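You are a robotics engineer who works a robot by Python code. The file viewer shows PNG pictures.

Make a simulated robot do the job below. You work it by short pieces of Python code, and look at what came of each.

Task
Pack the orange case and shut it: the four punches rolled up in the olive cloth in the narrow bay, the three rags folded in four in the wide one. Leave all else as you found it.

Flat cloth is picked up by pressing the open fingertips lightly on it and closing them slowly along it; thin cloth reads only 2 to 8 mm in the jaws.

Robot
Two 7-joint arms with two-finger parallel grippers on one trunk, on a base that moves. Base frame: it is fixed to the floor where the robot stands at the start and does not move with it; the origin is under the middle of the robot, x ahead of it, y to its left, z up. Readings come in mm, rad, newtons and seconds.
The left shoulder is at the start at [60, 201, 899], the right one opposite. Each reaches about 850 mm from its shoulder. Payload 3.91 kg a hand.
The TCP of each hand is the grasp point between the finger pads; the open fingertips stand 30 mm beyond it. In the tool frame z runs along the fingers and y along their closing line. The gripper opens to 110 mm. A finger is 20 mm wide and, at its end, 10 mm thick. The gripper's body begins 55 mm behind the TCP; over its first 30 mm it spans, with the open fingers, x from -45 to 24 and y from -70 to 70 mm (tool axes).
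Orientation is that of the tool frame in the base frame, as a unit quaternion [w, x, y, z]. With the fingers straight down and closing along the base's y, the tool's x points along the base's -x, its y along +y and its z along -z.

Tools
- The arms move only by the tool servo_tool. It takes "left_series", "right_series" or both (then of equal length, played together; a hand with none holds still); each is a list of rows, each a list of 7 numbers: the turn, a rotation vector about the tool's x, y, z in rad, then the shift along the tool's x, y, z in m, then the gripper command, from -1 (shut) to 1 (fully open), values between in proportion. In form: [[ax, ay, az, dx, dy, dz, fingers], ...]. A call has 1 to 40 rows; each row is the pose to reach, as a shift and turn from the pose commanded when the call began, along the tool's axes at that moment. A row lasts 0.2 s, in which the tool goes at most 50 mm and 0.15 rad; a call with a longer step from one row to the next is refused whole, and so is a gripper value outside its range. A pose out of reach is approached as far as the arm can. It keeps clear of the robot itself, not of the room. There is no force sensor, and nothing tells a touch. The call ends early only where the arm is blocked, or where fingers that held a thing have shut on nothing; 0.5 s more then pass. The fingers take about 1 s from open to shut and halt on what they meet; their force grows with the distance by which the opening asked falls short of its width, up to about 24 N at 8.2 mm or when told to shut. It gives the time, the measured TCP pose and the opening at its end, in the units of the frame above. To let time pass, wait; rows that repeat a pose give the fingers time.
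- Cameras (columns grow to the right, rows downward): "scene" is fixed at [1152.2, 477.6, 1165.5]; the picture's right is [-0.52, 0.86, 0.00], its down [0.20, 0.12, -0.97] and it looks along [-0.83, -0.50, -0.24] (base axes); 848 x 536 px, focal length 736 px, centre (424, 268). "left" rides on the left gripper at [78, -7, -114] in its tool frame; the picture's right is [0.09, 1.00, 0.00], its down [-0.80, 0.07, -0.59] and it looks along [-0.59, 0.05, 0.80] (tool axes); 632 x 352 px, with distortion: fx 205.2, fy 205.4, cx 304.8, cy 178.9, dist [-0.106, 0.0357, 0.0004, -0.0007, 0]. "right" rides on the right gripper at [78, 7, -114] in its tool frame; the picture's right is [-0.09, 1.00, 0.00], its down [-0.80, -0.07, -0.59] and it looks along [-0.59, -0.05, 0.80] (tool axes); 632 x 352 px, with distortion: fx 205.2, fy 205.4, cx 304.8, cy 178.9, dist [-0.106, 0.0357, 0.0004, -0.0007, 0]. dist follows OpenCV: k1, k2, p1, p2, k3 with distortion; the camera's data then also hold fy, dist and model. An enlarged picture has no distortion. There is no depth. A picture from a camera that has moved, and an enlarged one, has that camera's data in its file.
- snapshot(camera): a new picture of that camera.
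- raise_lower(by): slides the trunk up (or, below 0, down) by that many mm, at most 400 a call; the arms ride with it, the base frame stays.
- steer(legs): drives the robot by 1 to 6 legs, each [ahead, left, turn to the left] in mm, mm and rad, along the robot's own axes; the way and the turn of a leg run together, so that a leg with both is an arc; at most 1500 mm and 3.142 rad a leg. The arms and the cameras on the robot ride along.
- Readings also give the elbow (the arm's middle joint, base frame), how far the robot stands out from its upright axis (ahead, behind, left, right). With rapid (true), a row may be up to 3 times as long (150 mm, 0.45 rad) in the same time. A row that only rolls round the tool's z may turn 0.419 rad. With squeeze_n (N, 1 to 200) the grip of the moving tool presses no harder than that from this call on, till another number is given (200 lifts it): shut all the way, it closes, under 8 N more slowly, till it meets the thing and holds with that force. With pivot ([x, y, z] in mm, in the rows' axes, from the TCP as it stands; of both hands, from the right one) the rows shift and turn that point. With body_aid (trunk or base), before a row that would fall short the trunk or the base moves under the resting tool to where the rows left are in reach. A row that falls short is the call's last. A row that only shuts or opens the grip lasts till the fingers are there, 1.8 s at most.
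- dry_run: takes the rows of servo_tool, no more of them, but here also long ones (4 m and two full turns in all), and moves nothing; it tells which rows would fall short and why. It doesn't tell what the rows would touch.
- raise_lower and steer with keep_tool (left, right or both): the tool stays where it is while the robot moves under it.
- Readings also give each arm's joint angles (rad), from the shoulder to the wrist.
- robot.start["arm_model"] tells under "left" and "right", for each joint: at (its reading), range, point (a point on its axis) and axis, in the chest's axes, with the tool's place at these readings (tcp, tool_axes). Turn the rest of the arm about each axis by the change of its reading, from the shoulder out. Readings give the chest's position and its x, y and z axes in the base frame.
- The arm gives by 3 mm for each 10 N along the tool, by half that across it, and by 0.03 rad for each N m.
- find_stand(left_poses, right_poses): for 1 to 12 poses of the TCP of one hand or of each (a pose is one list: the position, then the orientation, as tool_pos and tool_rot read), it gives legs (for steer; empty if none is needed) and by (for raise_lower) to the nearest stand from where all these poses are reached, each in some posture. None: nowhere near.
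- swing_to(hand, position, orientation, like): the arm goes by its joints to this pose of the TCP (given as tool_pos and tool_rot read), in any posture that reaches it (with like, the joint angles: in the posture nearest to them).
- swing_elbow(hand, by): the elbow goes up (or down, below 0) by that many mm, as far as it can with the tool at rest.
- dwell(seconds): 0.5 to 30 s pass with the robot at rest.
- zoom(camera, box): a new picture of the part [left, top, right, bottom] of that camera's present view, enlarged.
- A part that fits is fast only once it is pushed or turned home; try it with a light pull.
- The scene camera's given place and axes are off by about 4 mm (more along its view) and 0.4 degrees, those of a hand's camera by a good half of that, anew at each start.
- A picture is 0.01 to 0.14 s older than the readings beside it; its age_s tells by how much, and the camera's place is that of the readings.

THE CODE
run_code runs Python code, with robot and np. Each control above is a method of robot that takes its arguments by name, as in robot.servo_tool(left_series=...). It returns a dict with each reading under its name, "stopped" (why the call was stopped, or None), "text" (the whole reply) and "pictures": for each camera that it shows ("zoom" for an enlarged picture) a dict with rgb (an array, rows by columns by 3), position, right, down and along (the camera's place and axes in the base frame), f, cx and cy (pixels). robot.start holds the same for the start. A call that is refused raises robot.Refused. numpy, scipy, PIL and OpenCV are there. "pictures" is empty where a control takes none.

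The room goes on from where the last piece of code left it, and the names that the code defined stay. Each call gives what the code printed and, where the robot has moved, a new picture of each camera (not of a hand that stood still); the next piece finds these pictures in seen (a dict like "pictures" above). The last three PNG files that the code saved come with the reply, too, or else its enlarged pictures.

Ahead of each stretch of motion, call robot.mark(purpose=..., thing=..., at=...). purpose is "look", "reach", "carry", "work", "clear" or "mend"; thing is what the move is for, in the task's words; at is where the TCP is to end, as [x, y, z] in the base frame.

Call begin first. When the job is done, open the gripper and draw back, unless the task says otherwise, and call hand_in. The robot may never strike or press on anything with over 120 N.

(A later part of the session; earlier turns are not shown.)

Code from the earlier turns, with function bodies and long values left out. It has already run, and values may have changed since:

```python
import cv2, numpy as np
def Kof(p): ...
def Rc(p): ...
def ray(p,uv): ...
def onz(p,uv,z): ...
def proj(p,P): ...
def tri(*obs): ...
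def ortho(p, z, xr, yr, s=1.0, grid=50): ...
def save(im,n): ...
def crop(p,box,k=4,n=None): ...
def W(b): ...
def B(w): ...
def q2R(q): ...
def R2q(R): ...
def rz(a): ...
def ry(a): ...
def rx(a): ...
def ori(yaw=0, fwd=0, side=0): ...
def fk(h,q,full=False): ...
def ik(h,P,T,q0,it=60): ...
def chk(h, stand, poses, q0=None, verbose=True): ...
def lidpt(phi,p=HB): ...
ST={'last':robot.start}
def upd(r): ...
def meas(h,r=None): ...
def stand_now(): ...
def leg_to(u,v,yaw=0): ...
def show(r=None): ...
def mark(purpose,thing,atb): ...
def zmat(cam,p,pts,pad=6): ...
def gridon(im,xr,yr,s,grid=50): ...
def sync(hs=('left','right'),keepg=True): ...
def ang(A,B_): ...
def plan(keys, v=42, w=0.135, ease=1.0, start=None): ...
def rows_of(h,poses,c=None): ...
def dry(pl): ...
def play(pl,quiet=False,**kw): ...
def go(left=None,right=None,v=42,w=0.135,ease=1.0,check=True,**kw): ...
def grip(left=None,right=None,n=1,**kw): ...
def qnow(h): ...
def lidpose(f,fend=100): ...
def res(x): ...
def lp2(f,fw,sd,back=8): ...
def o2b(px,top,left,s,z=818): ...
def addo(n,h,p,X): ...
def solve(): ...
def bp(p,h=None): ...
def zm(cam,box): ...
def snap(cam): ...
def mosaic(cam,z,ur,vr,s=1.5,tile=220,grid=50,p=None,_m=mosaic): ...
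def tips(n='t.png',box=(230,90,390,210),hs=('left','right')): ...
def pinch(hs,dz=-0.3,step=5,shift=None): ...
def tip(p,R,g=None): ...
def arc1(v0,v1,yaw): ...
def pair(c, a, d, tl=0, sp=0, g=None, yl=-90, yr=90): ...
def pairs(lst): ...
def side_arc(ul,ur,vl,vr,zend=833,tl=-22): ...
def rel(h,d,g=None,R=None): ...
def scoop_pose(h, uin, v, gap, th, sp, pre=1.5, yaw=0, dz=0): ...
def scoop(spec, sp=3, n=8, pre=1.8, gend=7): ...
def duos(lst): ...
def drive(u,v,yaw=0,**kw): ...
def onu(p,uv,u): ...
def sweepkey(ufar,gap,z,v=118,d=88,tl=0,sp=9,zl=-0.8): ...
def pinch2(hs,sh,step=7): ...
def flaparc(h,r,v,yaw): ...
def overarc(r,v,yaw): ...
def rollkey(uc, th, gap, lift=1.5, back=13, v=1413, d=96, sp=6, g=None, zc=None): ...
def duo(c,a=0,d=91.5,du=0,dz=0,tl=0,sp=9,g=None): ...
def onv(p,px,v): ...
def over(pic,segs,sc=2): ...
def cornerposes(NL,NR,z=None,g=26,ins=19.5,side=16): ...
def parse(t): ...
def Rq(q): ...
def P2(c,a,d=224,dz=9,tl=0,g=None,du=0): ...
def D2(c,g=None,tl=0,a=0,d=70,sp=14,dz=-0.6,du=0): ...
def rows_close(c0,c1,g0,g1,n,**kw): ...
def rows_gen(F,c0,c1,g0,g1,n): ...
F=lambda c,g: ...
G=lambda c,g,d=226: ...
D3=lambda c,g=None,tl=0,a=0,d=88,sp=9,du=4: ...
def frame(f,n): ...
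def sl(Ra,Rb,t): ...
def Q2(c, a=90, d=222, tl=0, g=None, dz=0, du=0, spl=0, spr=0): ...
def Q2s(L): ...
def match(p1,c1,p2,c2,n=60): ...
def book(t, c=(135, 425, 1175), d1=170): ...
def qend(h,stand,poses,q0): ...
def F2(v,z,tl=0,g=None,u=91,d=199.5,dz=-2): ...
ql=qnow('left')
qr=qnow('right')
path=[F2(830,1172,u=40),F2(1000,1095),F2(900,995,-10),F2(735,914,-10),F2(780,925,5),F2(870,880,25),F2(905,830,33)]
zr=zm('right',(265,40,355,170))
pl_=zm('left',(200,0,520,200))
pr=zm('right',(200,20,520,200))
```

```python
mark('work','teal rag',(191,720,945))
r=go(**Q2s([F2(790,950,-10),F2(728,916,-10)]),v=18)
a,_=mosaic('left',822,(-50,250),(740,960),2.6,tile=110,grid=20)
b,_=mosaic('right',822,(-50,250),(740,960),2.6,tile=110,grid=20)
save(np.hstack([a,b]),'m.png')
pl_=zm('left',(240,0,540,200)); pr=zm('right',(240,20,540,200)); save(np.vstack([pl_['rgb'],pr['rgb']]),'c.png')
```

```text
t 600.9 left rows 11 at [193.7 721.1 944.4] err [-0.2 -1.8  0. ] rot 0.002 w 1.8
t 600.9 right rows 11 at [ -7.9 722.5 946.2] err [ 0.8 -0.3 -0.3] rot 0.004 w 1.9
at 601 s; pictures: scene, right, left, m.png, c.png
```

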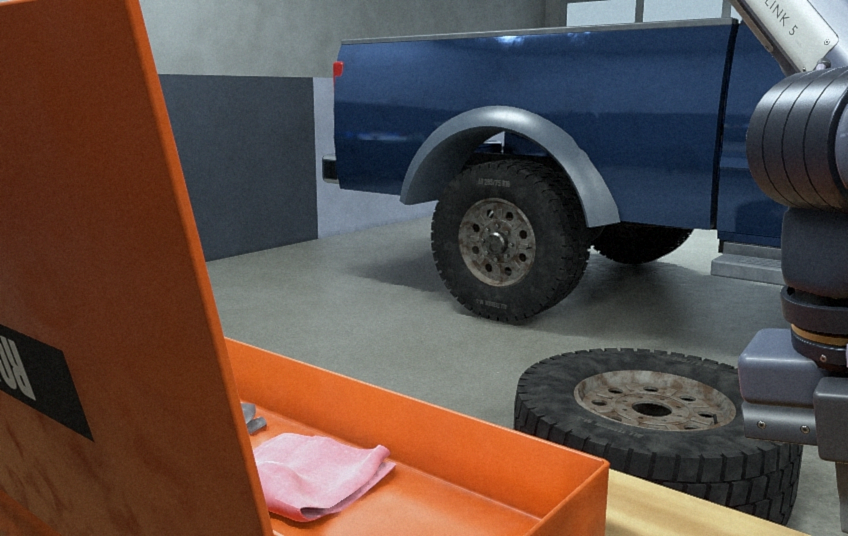

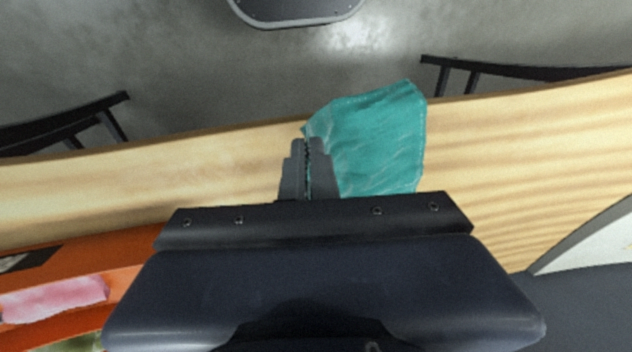

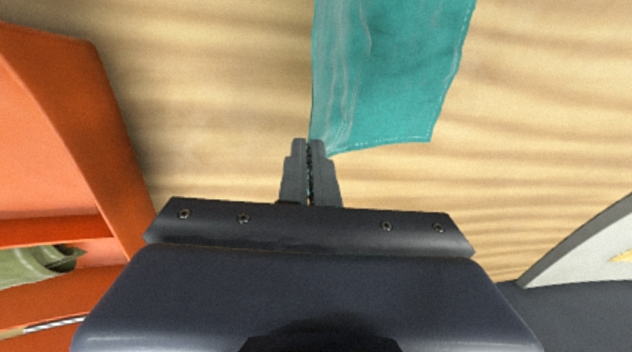

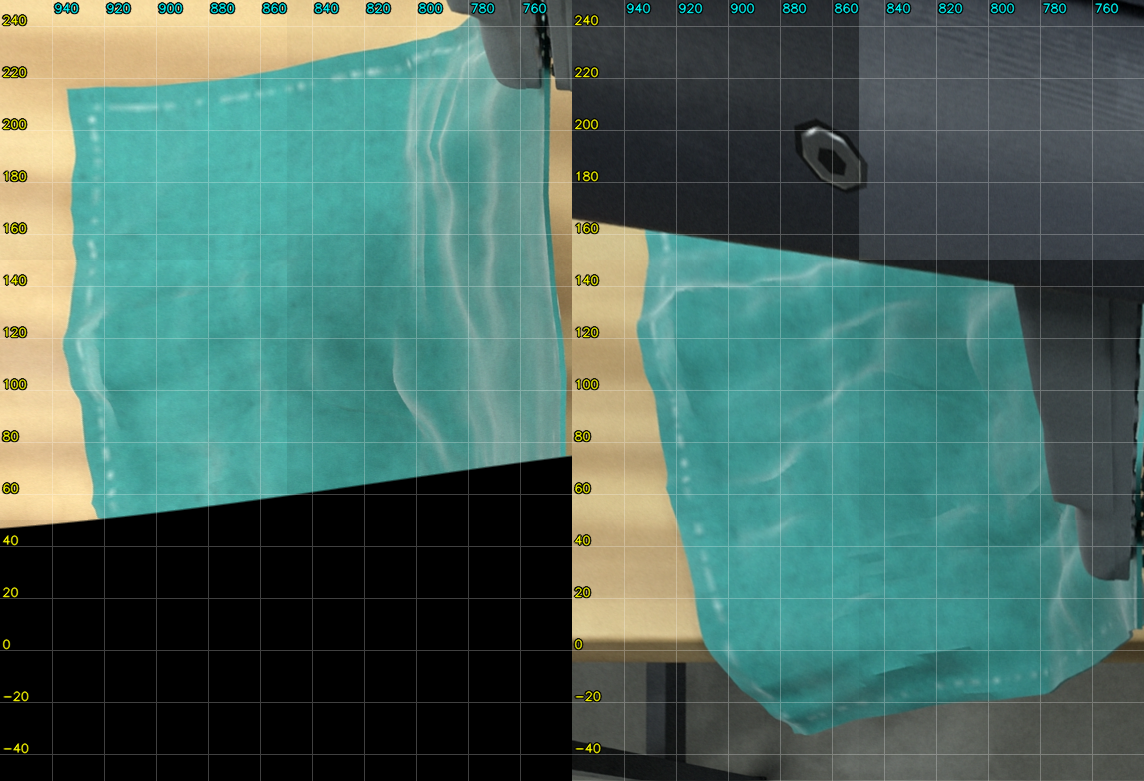

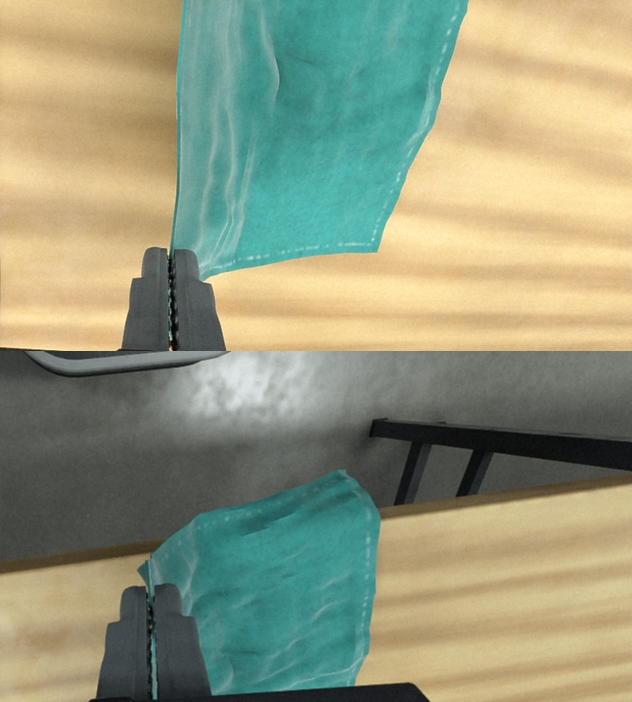

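```python
def F2(v,z,tl=0,g=None,u=91,d=199.5,dz=-2,a=-90,spl=6): return Q2((u,v,z),a,d,tl=tl,g=g,dz=dz,spl=spl,spr=0)
mark('work','teal rag',(185,920,870))
r=go(**Q2s([F2(762,932,-3,u=92,a=-89),F2(806,932,6,u=92,a=-87,spl=5),F2(850,908,16,u=89,a=-85.5,dz=-1.5,spl=4),F2(884,871,26,u=87,a=-84.3,dz=-1,spl=3)]),v=18)
a,_=mosaic('left',822,(-50,250),(760,980),2.6,tile=110,grid=20)
b,_=mosaic('right',822,(-50,250),(760,980),2.6,tile=110,grid=20)
save(np.hstack([a,b]),'m.png')
pl_=zm('left',(150,0,470,200)); pr=zm('right',(150,20,470,200)); save(np.vstack([pl_['rgb'],pr['rgb']]),'c.png')
```

```text
t 604.3 left rows 14 at [186.3 907.2 897.1] err [-0.2  0.1 -0.3] rot 0.003 w 1.8
t 604.3 right rows 14 at [-13.1 887.5 898.8] err [0.4 0.3 0.3] rot 0.008 w 1.9
at 604 s; pictures: scene, right, left, m.png, c.png
```

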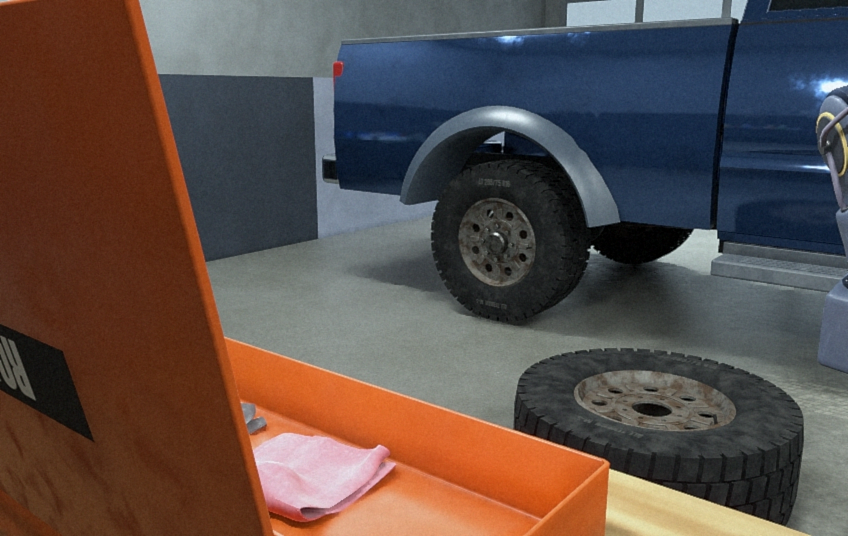

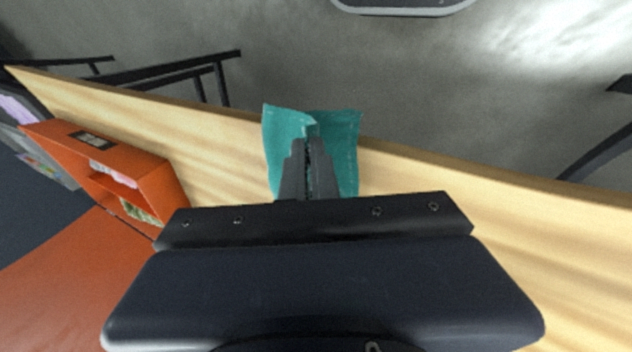

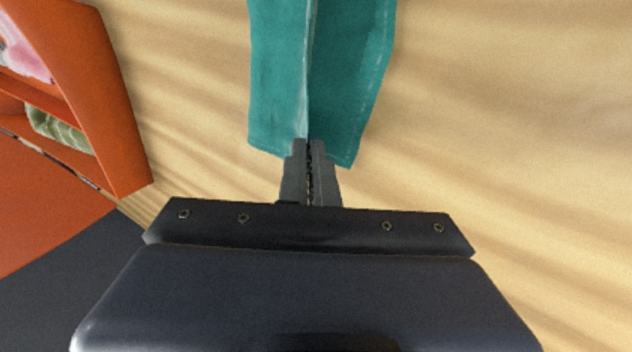

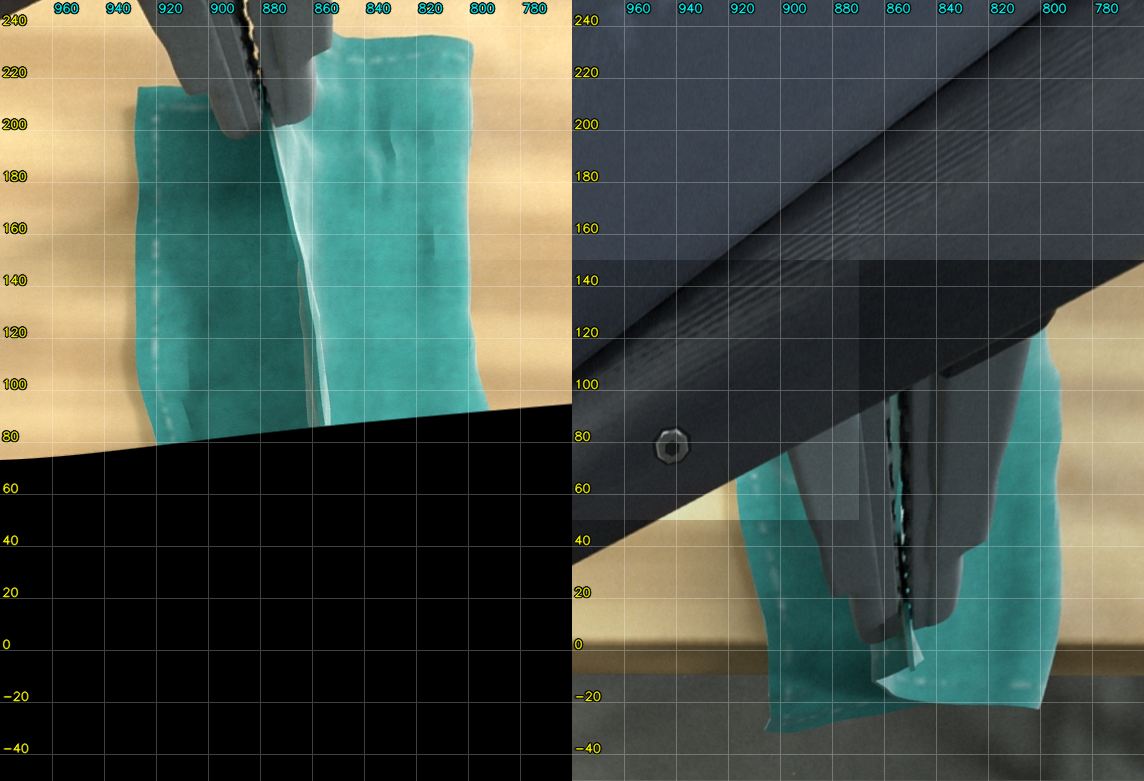

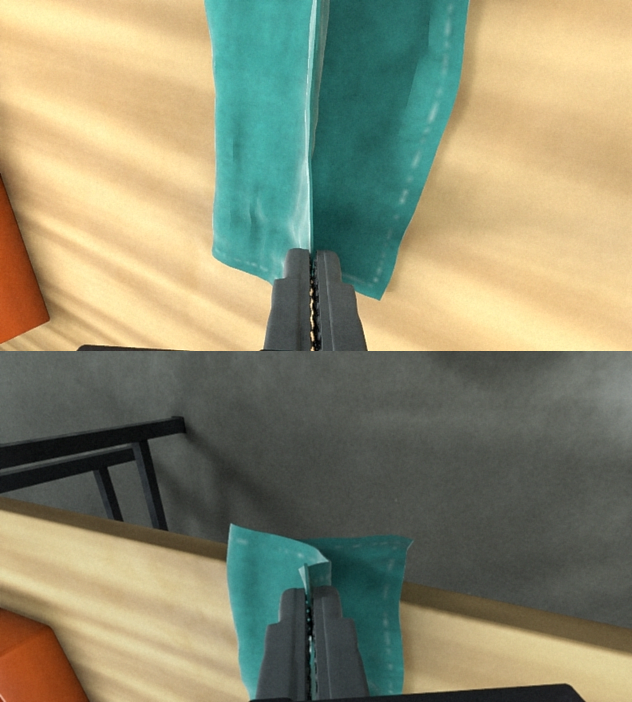

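```python
kw=dict(u=85,a=-84,dz=-0.8,spl=2)
r=go(**Q2s([F2(901,844,31,**kw),F2(909.5,831,33,**kw)]),v=[14,8])
tips('t0.png',box=(220,70,400,200))
r=go(**Q2s([F2(902,837,33,g=22,**kw)]),v=4,ease=0.3,check=False)
tips('t1.png',box=(220,70,400,200))
mark('clear','teal rag',(185,925,905))
r=go(**Q2s([F2(917,836,27,g=24,**kw),F2(932,840,18,g=24,**kw),F2(915,880,6,g=24,**kw)]),v=[8,12,20])
a,_=mosaic('left',823,(-50,250),(760,980),2.6,tile=110,grid=20)
b,_=mosaic('right',823,(-50,250),(760,980),2.6,tile=110,grid=20)
save(np.hstack([a,b]),'m.png')
```

```text
t 606.2 left rows 7 at [183.2 937.2 855. ] err [-0.4  1.  -0.7] rot 0.005 w 1.8
t 606.2 right rows 7 at [-15.5 916.2 856.6] err [0.5 0.9 0. ] rot 0.004 w 1.9
t 608.0 left rows 4 at [183.7 928.4 861.5] err [ 0.1 -0.3 -0.2] rot 0.005 w 21.7
t 608.0 right rows 4 at [-15.5 907.7 862.6] err [ 0.4 -0.1  0. ] rot 0.005 w 22.0
t 609.9 left rows 8 at [185.5 928.  909.7] err [ 0.5 -0.7  0.3] rot 0.006 w 24.7
t 609.9 right rows 8 at [-14.3 906.7 909.8] err [ 0.2 -1.  -0.4] rot 0.007 w 25.0
at 610 s; pictures: scene, right, left, t0.png, t1.png, m.png
```

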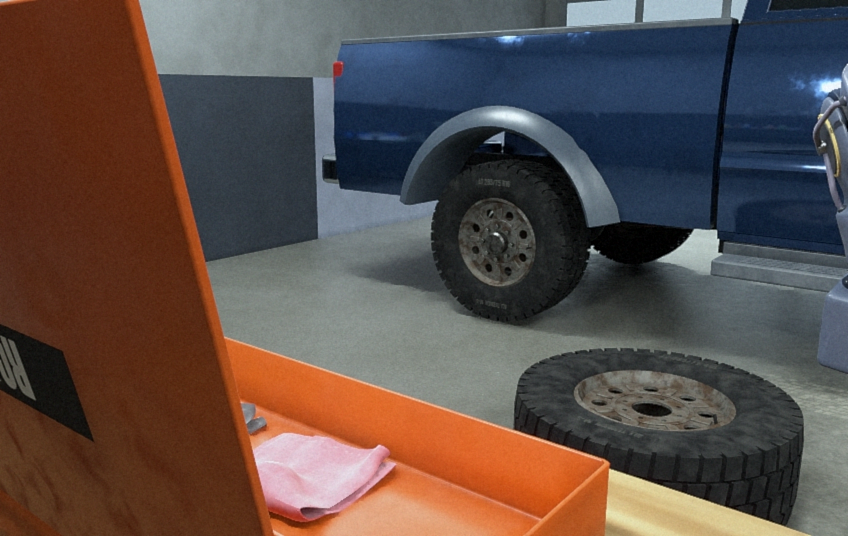

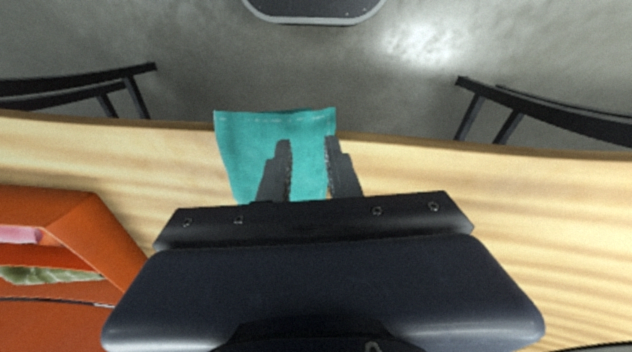

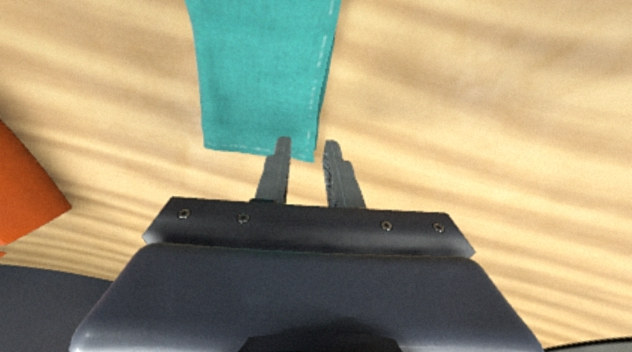

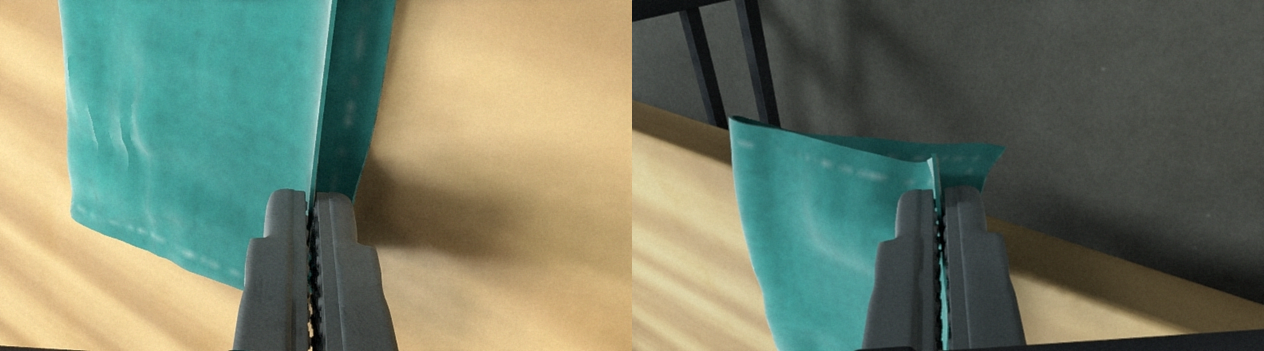

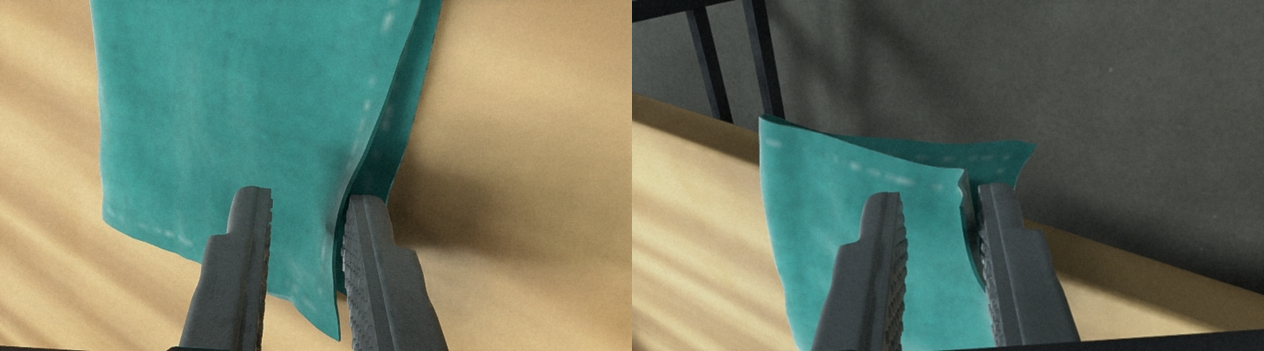

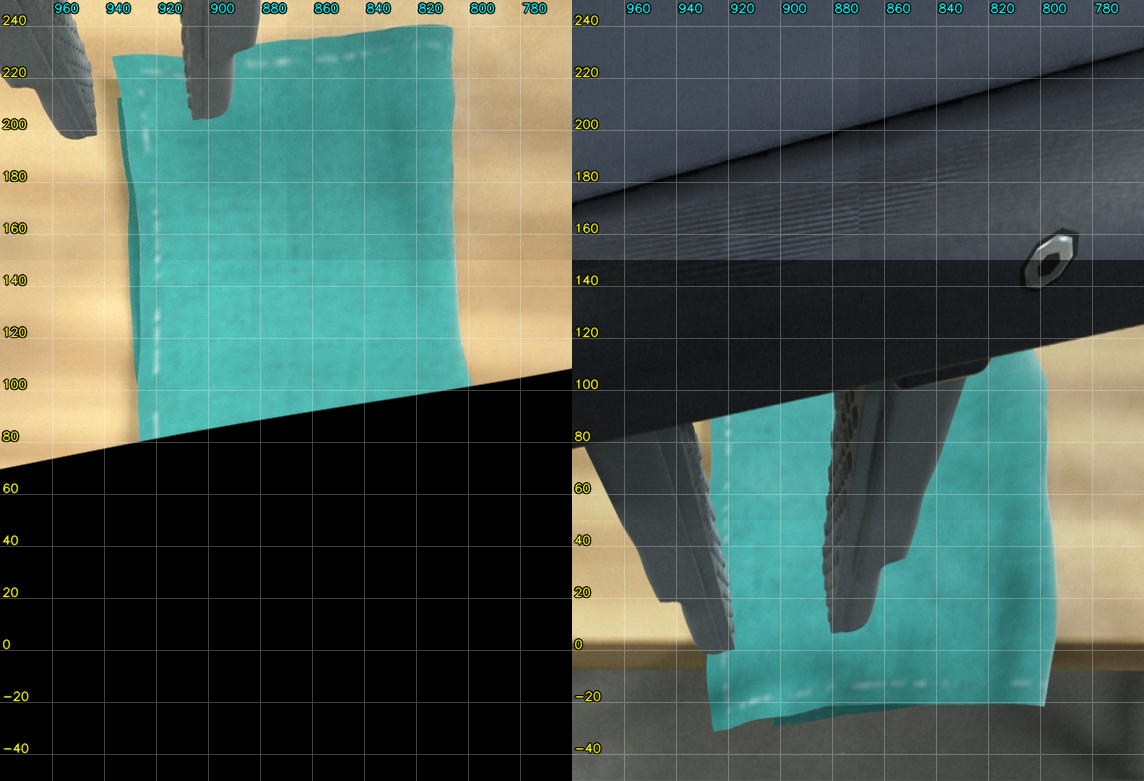

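```python
mark('work','teal rag',(193,860,851))
Ra=ori(6); Rb=ori(2)
r=go(left=[((185,885,880),ori(6,0,-2),48),((185,873,864),Ra,56),((185,872,850.7),Ra,56)],v=[20,12,5])
tips('t0.png',box=(220,70,400,200),hs=('left',))
r=go(left=[((193,860,850.7),Rb,56)],v=4,w=0.03,check=False)
b,_=mosaic('right',823,(-60,110),(760,980),3.2,tile=110,grid=20)
save(b,'m.png'); tips('t1.png',box=(160,0,460,200),hs=('left',))
```

```text
t 612.0 left rows 10 at [185.5 870.2 852.3] err [ 0.5 -1.8  1.6] rot 0.001 w 55.8
t 613.4 left rows 6 at [193.1 859.2 852.1] err [ 0.1 -0.8  1.4] rot 0.005 w 55.8
at 613 s; pictures: scene, left, t0.png, m.png, t1.png
```

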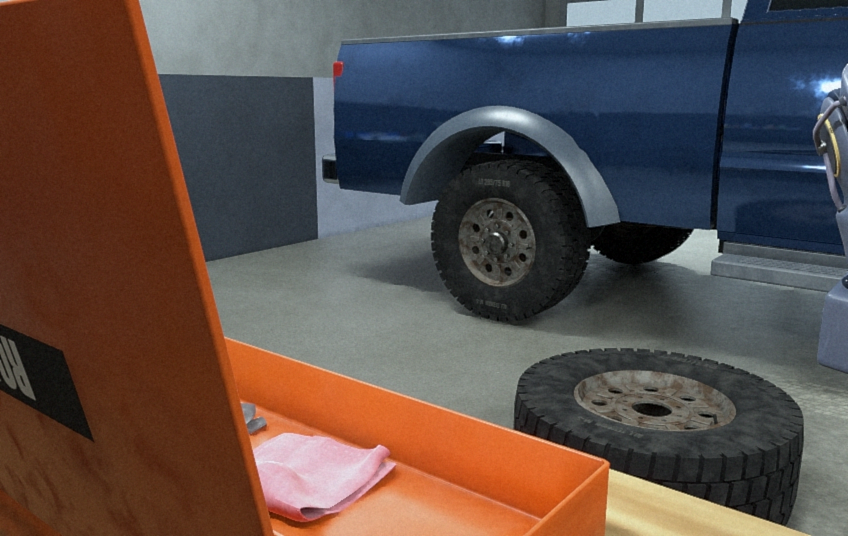

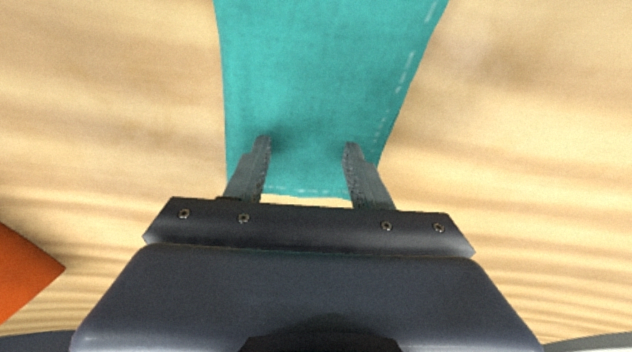

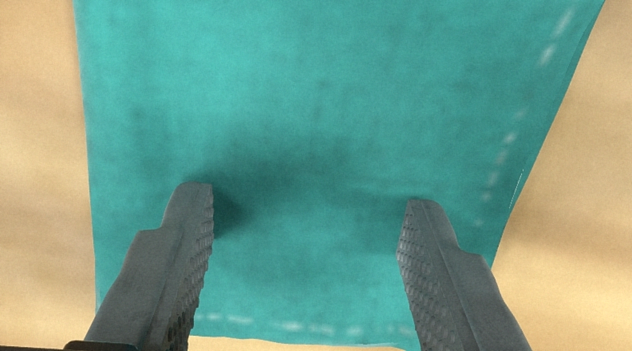

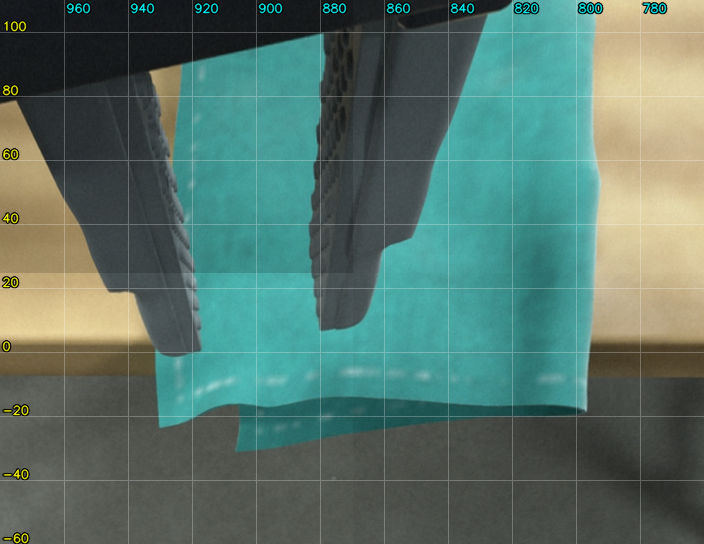

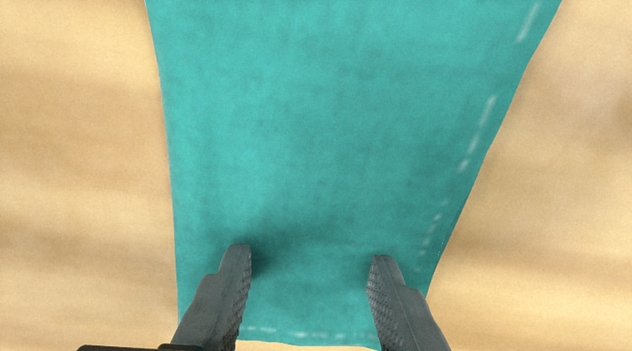

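```python
def H2(u,v,z,tl,g=None,d=86,sp=10,dz=0,du=0,a=0): return duo((u,v,z),a=a,d=d,tl=tl,sp=sp,g=g,dz=dz,du=du)
KL=[((192,864,880),ori(-2),56),((165,905,915),ori(-45,8,-3),56),H2(120,850,900,30,56,d=150,sp=5)[0]]
KR=[((-12,895,915),ori(12),30),((25,815,925),ori(55,10,3),45),H2(120,850,900,30,56,d=150,sp=5)[1]]
pl=plan({'left':KL,'right':KR},v=30); print(len(pl['left']),dry(pl))
st=stand_now()
ql2=qend('left',st,[x[:2] for x in KL],qnow('left')); qr2=qend('right',st,[x[:2] for x in KR],qnow('right'))
for stn in ((-540,852,1133),(-580,852,1133),(-620,852,1133)):
    print(stn)
    path=[H2(120+stn[0]+353,850,900,30,d=150,sp=5),H2(-70,852,840,65,d=110),H2(-45,852,815,90),H2(0,852,815,90),H2(0,852,815,100),H2(10,852,900,55),H2(30,852,1000,25),H2(0,852,1130,0)]
    for i,(h,q) in enumerate((('left',ql2),('right',qr2))):
        o=chk(h,stn,[x[i][:2] for x in path],q,verbose=(h=='left' and stn[0]==-580)); print(h,np.round(np.array(o)[:,[0,2]],2).tolist())
```

```text
16 every row is in reach
(-540, 852, 1133)
left [[0.0, 0.53], [0.0, 0.46], [0.0, 0.13], [0.0, 0.22], [0.0, 0.1], [0.0, 0.61], [0.0, 0.98], [0.0, 0.65]]
right [[0.0, 0.53], [0.0, 0.05], [0.0, 0.07], [0.0, 0.1], [3.38, 0.02], [0.0, 0.06], [0.0, 0.89], [0.0, 0.39]]
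(-580, 852, 1133)
[-122.  928.  926.] err 0.0 0.000 margin 0.53 -1.01 1.07 -0.87 2.12 -0.91 -0.32 -0.14 elbow [-364.  873. 1372.]
[-97. 912. 852.] err 0.0 0.000 margin 0.50 -0.83 1.56 -0.62 2.09 0.28 -1.22 -1.04 elbow [-294.  820. 1222.]
[-75. 900. 815.] err 0.0 0.000 margin 0.21 -0.64 1.85 -0.49 1.74 0.51 -1.68 -1.27 elbow [-260.  840. 1111.]
[-30. 900. 815.] err 0.0 0.000 margin 0.29 -0.49 1.77 -0.45 1.63 0.35 -1.61 -1.41 elbow [-229.  884. 1123.]
[-29. 900. 810.] err 0.0 0.000 margin 0.19 -0.42 1.87 -0.44 1.49 0.35 -1.77 -1.47 elbow [-227.  895. 1084.]
[-14. 900. 917.] err 0.0 0.000 margin 0.74 -0.61 1.12 -0.47 1.91 0.11 -0.68 -1.37 elbow [-271.  940. 1331.]
[  18.  900. 1027.] err 0.0 0.000 margin 1.15 -0.53 0.82 -0.36 1.51 -0.02 0.48 -1.35 elbow [-308. 1015. 1393.]
[   0.  900. 1160.] err 0.0 0.000 margin 0.56 -0.47 0.84 -0.28 0.93 0.04 1.45 -1.30 elbow [-298. 1024. 1386.]
left [[0.0, 0.53], [0.0, 0.5], [0.0, 0.21], [0.0, 0.29], [0.0, 0.19], [0.0, 0.74], [0.0, 1.15], [0.0, 0.56]]
right [[0.0, 0.53], [6.38, 0.02], [0.0, 0.1], [0.0, 0.12], [0.03, 0.02], [0.0, 0.09], [0.0, 0.82], [0.0, 0.33]]
(-620, 852, 1133)
left [[0.0, 0.53], [0.0, 0.52], [0.0, 0.27], [0.0, 0.33], [0.0, 0.24], [0.0, 0.88], [0.0, 1.14], [0.0, 0.43]]
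right [[0.0, 0.53], [16.97, 0.02], [0.0, 0.12], [0.0, 0.13], [0.0, 0.03], [0.0, 0.14], [0.0, 1.14], [0.0, 0.4]]
at 613 s; pictures: scene
```

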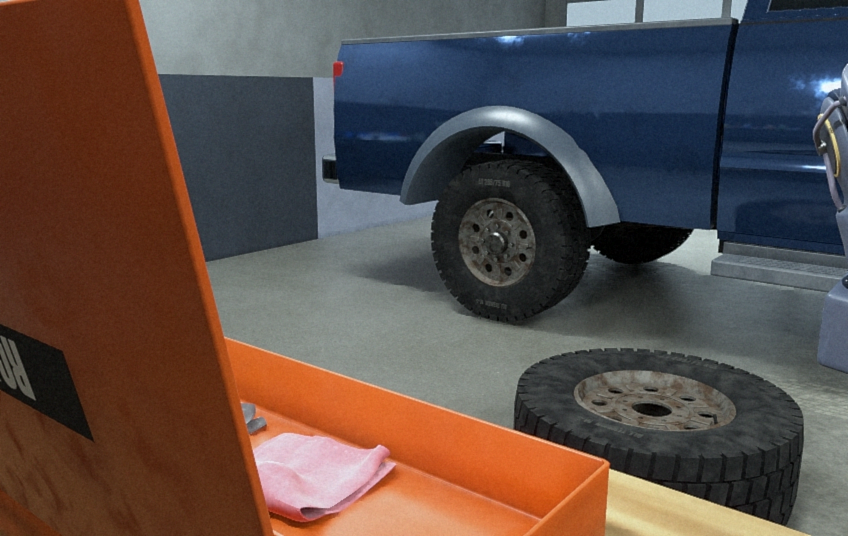

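```python
mark('reach','teal rag',(105,928,926))
r=go(left=KL,right=KR,v=[18,30,30])
mark('reach','teal rag',(-130,928,926))
drive(-590,850)
a,_=mosaic('left',823,(-60,260),(760,980),2.4,tile=110,grid=20)
b,_=mosaic('right',823,(-60,260),(760,980),2.4,tile=110,grid=20)
save(np.hstack([a,b]),'m.png')
```

```text
t 617.9 left rows 17 at [105.5 925.6 926.1] err [ 0.5 -2.   0.2] rot 0.004 w 55.8
t 617.9 right rows 17 at [105.1 772.2 926.2] err [-0.  -0.2  0.3] rot 0.002 w 56.0
t 620.1 stopped None stand [-596.3  847.3 1133.1    0. ]
  left [-133.6  924.6  926.3] z [0.5, -0.09, -0.86] y [0.87, -0.01, 0.5] w 55.8 q [-1.063, 1.119, -0.946, 2.131, -0.99, -0.391, -0.021]
  right [-134.3  771.3  926.3] z [0.5, 0.08, -0.86] y [-0.87, 0.0, -0.5] w 56.0 q [0.068, 0.841, 0.433, 2.133, -2.025, 0.686, 0.417]
at 620 s; pictures: scene, right, left, m.png
```

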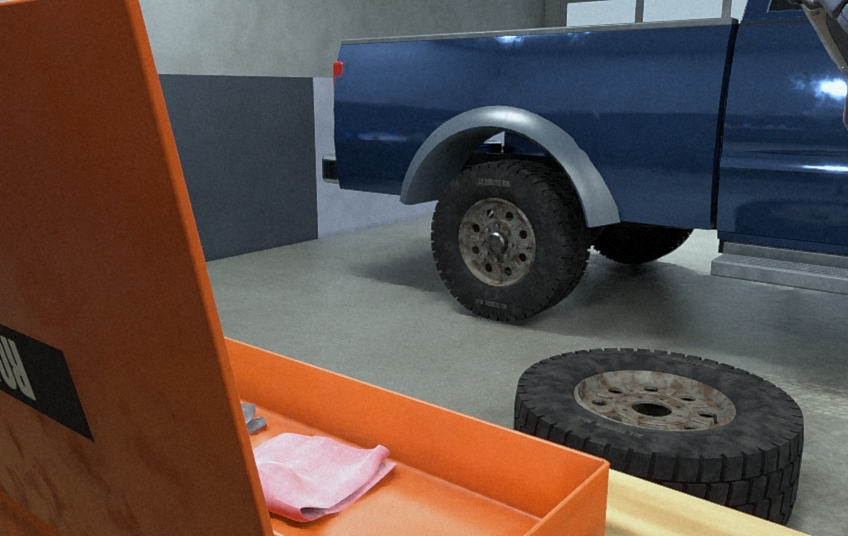

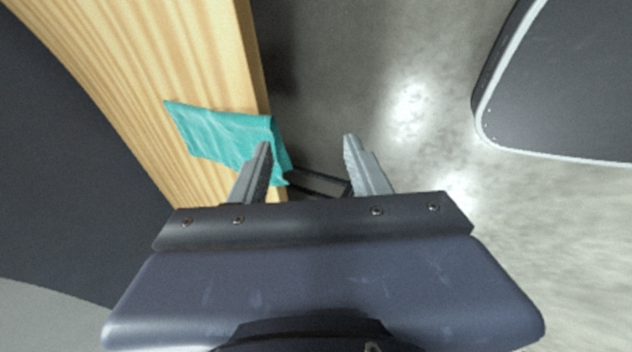

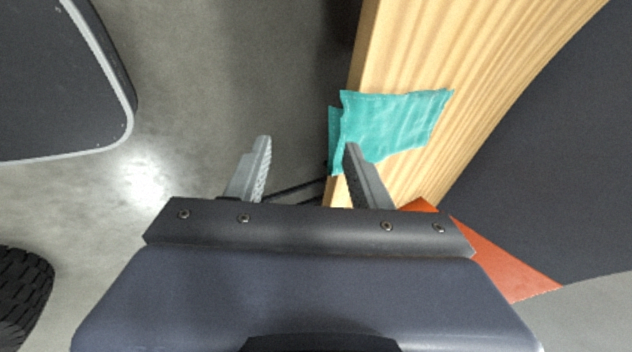

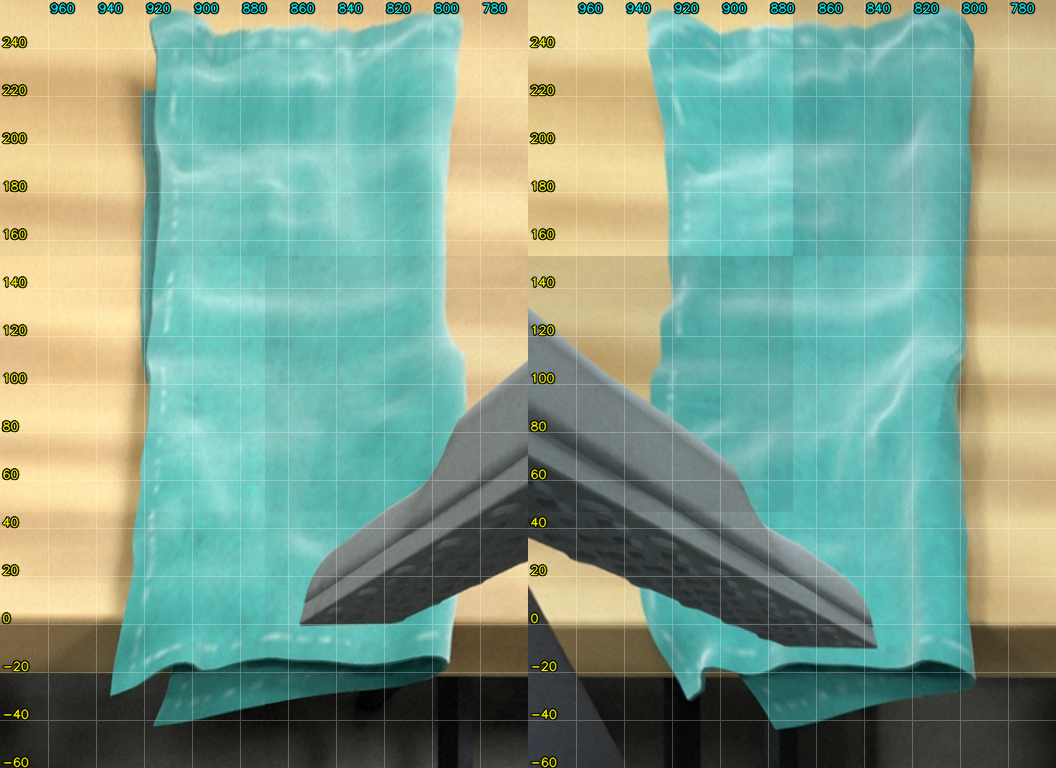

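```python
pl_=snap('left'); pr=snap('right')
def tri2(aL,aR,z=823):
    return tri((pl_,tuple(proj(pl_,[[aL[0],aL[1],z]])[0])),(pr,tuple(proj(pr,[[aR[0],aR[1],z]])[0])))
for n,aL,aR in (('bottom corner',(-42,915.5),(-43.5,877)),('top corner',(-29.5,934),(-31,912)),('fold end',(-16,793),(-22.5,795)),('far hem corner',(252,917),(252,930)),('far fold',(250,787),(248,795))):
    X,e=tri2(aL,aR); print(n,X.round(1),e)
print(pl_['position'],pr['position'])
K=Q2s([H2(-80,850,860,55,56,d=120,sp=8),H2(-55,850,822,80,56,d=95),H2(-42,850,812,90,56),H2(0,850,812,90,56),H2(0,850,822,90,56),H2(10,850,900,55),H2(30,850,1000,25),H2(0,850,1130,0)])
pl=plan(K,v=30); print(len(pl['left']),dry(pl))
```

```text
bottom corner [-22.6 902.9 797.2] [0.7, 0.7]
top corner [-18.6 928.6 809.1] [0.6, 0.6]
fold end [-19.9 795.6 823.7] [2.4, 2.4]
far hem corner [234.8 920.6 830.4] [0.0, 0.0]
far fold [238.6 792.6 827.5] [0.4, 0.4]
[-192.3 1010.3 1014.7] [-193.8  685.1 1017.4]
25 right hand would fall short: row 5, 6, 7, 8, 9, 10, 11, 12, 13, 14, 15 (row 5: joint 5 at its end (1 is at the shoulder); short by 12.0 mm and 0.087 rad; another posture of the arm reaches the last pose; with body_aid the robot looks for a place from which the rows are in reach)
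at 620 s; pictures: scene
```

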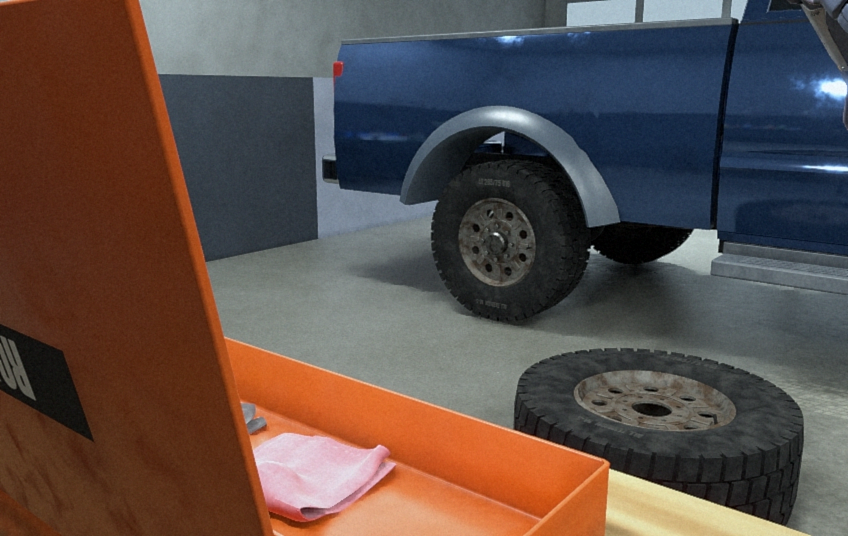

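```python
for dz_ in (60,120,180,240):
    K=Q2s([H2(-118,848,900+dz_,30,56,d=150,sp=5),H2(-80,850,860+dz_,55,56,d=120,sp=8),H2(-55,850,822+dz_,80,56,d=95),H2(-42,850,812+dz_,90,56),H2(0,850,812+dz_,90,56),H2(0,850,822+dz_,90,56),H2(10,850,900+dz_,55),H2(0,850,1000+dz_,25)])
    pl=plan(K,v=30); print(dz_,len(pl['left']),dry(pl))
print(ST['last']['text'])
```

```text
60 22 right hand would fall short: row 8, 9, 10, 11, 15, 16, 17, 18, 19, 20, 21, 22 (row 8: joint 5 at its end (1 is at the shoulder); short by 17.0 mm and 0.122 rad; another posture of the arm reaches the last pose; with body_aid the robot looks for a place from which the rows are in reach)
120 24 right hand would fall short: row 10, 11, 12, 17, 18, 19, 20, 21, 22, 23, 24 (row 10: joint 5 at its end (1 is at the shoulder); short by 4.0 mm and 0.017 rad; another posture of the arm reaches the last pose; with body_aid the robot looks for a place from which the rows are in reach)
180 26 right hand would fall short: row 13, 14, 15, 16, 17, 18 (row 13: joint 5 at its end (1 is at the shoulder); short by 7.0 mm and 0.052 rad; another posture of the arm reaches the last pose; with body_aid the robot looks for a place from which the rows are in reach)
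240 28 right hand would fall short: row 19, 20, 21, 22, 23, 24, 25, 26, 27, 28 (row 19: joint 5 at its end (1 is at the shoulder); short by 11.0 mm and 0.035 rad; another posture of the arm reaches the last pose; with body_aid the robot looks for a place from which the rows are in reach)
clock: 620.1
left_tool_pos: [437.3, 756.1, 926.3]
left_tool_rot: [0.222, 0.734, 0.627, 0.139]
left_gripper_width: 55.8
left_joint angles: [-1.063, 1.119, -0.946, 2.131, -0.99, -0.391, -0.021]
left_elbow: [179.0, 715.0, 1363.0]
right_tool_pos: [417.4, 604.1, 926.3]
right_tool_rot: [0.202, -0.646, 0.717, -0.167]
right_gripper_width: 56.0
right_joint angles: [0.068, 0.841, 0.433, 2.133, -2.025, 0.686, 0.417]
right_elbow: [244.0, 407.0, 1339.0]
trunk travel left (down, up): [-577.0, 13.0]
robot x, y, heading: [-31.4, 737.4, -0.125]
stands out: [510.0, 290.0, 300.0, 370.0]
chest position: [-26.0, 738.2, 1133.1]
chest axes: [[0.9918, -0.1276, -0.0017], [0.1276, 0.9918, 0.0006], [0.0016, -0.0008, 1.0]]
at 620 s; pictures: scene
```

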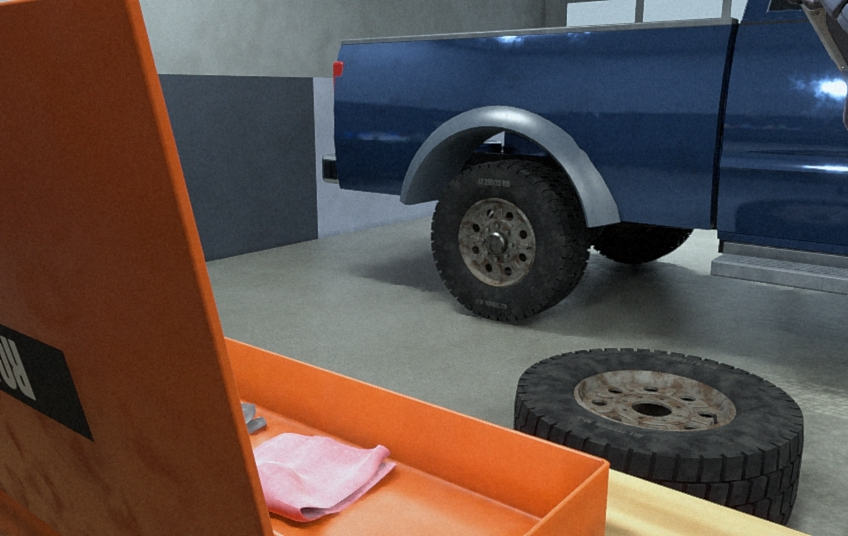

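```python
def H3(u,v,z,tl,g=None,d=86,spl=10,spr=10,tlr=None,dz=0,du=0,a=0):
    Z=rz(a); c=np.array((u,v,z),float); dl=Z@[du/2,d/2,0]+[0,0,dz/2]
    return tip(c+dl,Z@ry(-tl)@ori(-90,0,-spl),g),tip(c-dl,Z@ry(-(tl if tlr is None else tlr))@ori(90,0,spr),g)
import re
for dv in (0,70,140):
  for tlr,spl,spr in ((90,16,4),(78,10,10),(78,16,4),(68,12,8)):
    k=dict(spl=spl,spr=spr)
    K=Q2s([H2(-118,848+dv,900,30,56,d=150,sp=5),H3(-80,850+dv,860,55,56,d=120,**k),H3(-55,850+dv,822,80,56,d=95,tlr=tlr-8,**k),H3(-42,850+dv,812,90,56,tlr=tlr,**k),H3(0,850+dv,812,90,56,tlr=tlr,**k),H3(0,850+dv,822,90,56,tlr=tlr,**k),H2(10,850+dv,900,55),H2(30,850+dv,1000,25),H2(0,850+dv,1130,0)])
    pl=plan(K,v=30); print(dv,tlr,spl,spr,len(pl['left']),dry(pl)[:230].replace('\n',' | '))
```

```text
0 90 16 4 26 right hand would fall short: row 15, 16, 17, 18, 19, 20, 21, 22, 23, 24 (row 15: joint 5 at its end (1 is at the shoulder); short by 10.0 mm and 0.07 rad; another posture of the arm reaches the last pose; with body_aid the robot l
0 78 10 10 25 right hand would fall short: row 5, 6, 7, 8, 9, 10, 11, 12, 13, 14 (row 5: joint 5 at its end (1 is at the shoulder); short by 14.0 mm and 0.087 rad; another posture of the arm reaches the last pose; with body_aid the robot looks 
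0 78 16 4 25 right hand would fall short: row 14, 15, 16, 17 (row 14: joint 5 at its end (1 is at the shoulder); short by 12.0 mm and 0.07 rad; another posture of the arm reaches the last pose; with body_aid the robot looks for a place from wh
0 68 12 8 25 right hand would fall short: row 5, 6, 7, 8, 9, 10, 11, 12, 13, 14 (row 5: joint 5 at its end (1 is at the shoulder); short by 4.0 mm and 0.017 rad; another posture of the arm reaches the last pose; with body_aid the robot looks f
70 90 16 4 28 every row is in reach
70 78 10 10 27 every row is in reach
70 78 16 4 28 every row is in reach
70 68 12 8 28 every row is in reach
140 90 16 4 30 every row is in reach
140 78 10 10 30 every row is in reach
140 78 16 4 30 every row is in reach
140 68 12 8 30 every row is in reach
at 620 s; pictures: scene
```

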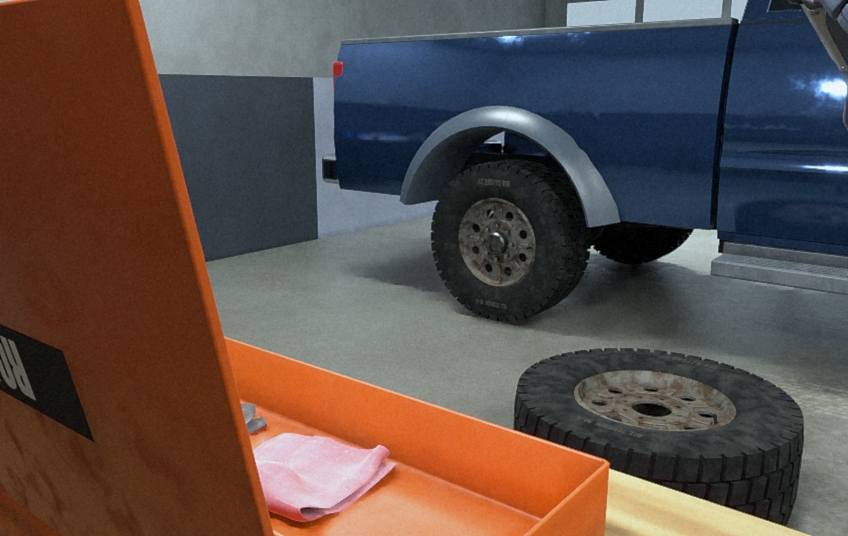

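```python
mark('reach','teal rag',(-72,897,810))
drive(-592,738)
k=dict(spl=13,spr=8)
K1=[H3(-100,800,872,48,56,d=130,spl=8,spr=6),H3(-62,845,826,78,56,d=95,dz=-8,**k),H3(-42,850,813,90,56,d=82,dz=-10,**k)]
K2=[H3(0,850,813,90,56,d=82,dz=-10,**k),H3(0,850,823,90,56,d=82,**k),H3(10,850,900,55,d=82,**k),H3(30,850,1000,25,d=82,**k),H3(0,850,1130,0,d=82,**k)]
t=dry(plan(Q2s(K1+K2),v=30)); print(t)
assert 'every row' in t
r=go(**Q2s(K1),v=[30,26,14])
pl_=zm('left',(220,60,400,205)); pr=zm('right',(220,60,400,205)); save(np.hstack([pl_['rgb'],pr['rgb']]),'t.png'); show()
```

```text
t 621.7 stopped None stand [-586.3  742.7 1133.1   -0.2]
  left [-129.7  819.6  926.1] z [0.5, -0.09, -0.86] y [0.87, -0.01, 0.5] w 55.8 q [-1.063, 1.119, -0.946, 2.131, -0.99, -0.391, -0.021]
  right [-130.4  666.2  926.1] z [0.5, 0.09, -0.86] y [-0.87, 0.0, -0.5] w 56.0 q [0.068, 0.841, 0.433, 2.133, -2.025, 0.686, 0.415]
every row is in reach
t 627.1 left rows 11 at [-71.8 899.3 807.8] err [-0.5  1.5 -0.2] rot 0.002 w 55.8
t 627.1 right rows 11 at [-71.5 804.7 817.5] err [ 0.2 -0.1 -0.5] rot 0.004 w 56.0
t 627.1 stopped None stand [-586.3  742.6 1134.5   -0.2]
  left [-71.8 899.3 807.8] z [0.97, -0.22, -0.0] y [0.0, -0.0, 1.0] w 55.8 q [0.258, 1.581, -0.138, 1.763, -0.48, -1.738, -1.883]
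  right [-71.5 804.7 817.5] z [0.99, 0.14, -0.0] y [-0.0, -0.0, -1.0] w 56.0 q [-0.431, 1.777, -0.017, 1.543, -2.841, 1.686, 1.293]
at 627 s; pictures: scene, right, left, t.png
```

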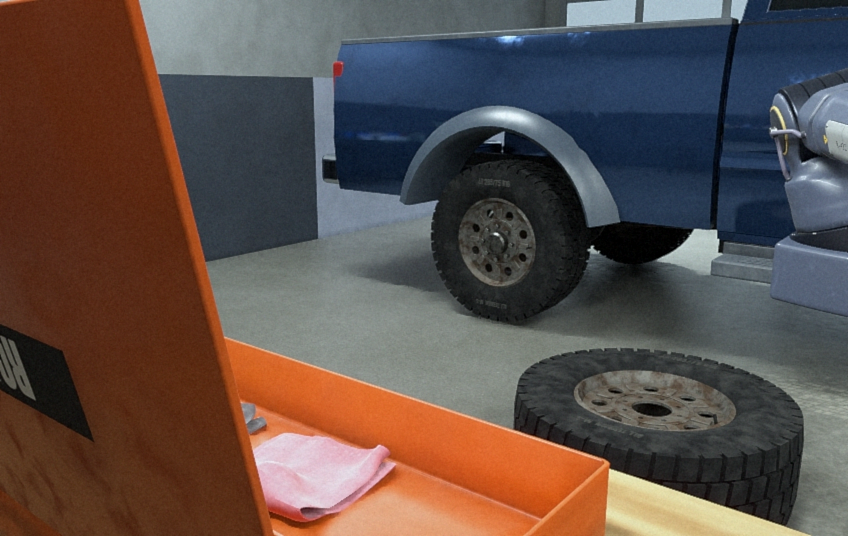

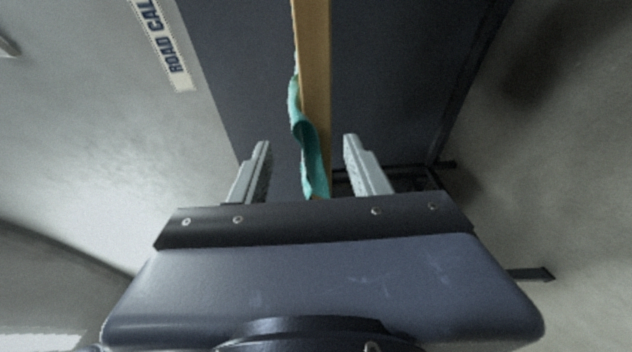

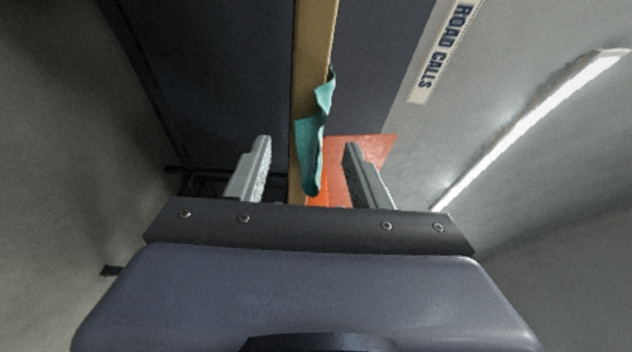

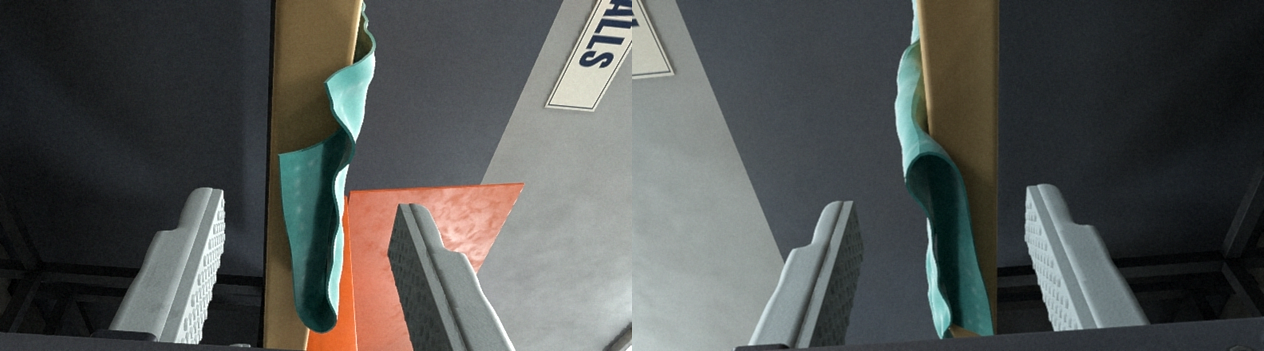

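```python
RLh,RRh=K1[-1][0][1],K1[-1][1][1]
mark('reach','teal rag',(-32,898,826))
KL=[tip((-10,890,807),RLh,56),tip((-10,890,818),RLh,44),tip((-16,890,826),RLh,32),tip((-14,890,829),RLh,26),tip((-2.5,890,829),RLh,22)]
KR=[tip((-22,808.5,819),RRh,50),tip((-16,808.5,820),RRh,44),tip((-11,808.5,822),RRh,38),tip((-7,808.5,824),RRh,32),tip((-2.5,808.5,826),RRh,26)]
r=go(left=KL,right=KR,v=[12,6,5,4,5],ease=0.6)
pl_=zm('left',(250,85,370,205)); pr=zm('right',(250,85,370,205)); save(np.hstack([pl_['rgb'],pr['rgb']]),'t.png')
```

```text
t 629.8 left rows 12 at [-32.  898.5 828.4] err [-0.2  1.7 -0.6] rot 0.001 w 22.8
t 629.8 right rows 12 at [-32.1 804.9 825.7] err [ 0.1  0.6 -0.3] rot 0.003 w 26.0
at 630 s; pictures: scene, right, left, t.png
```

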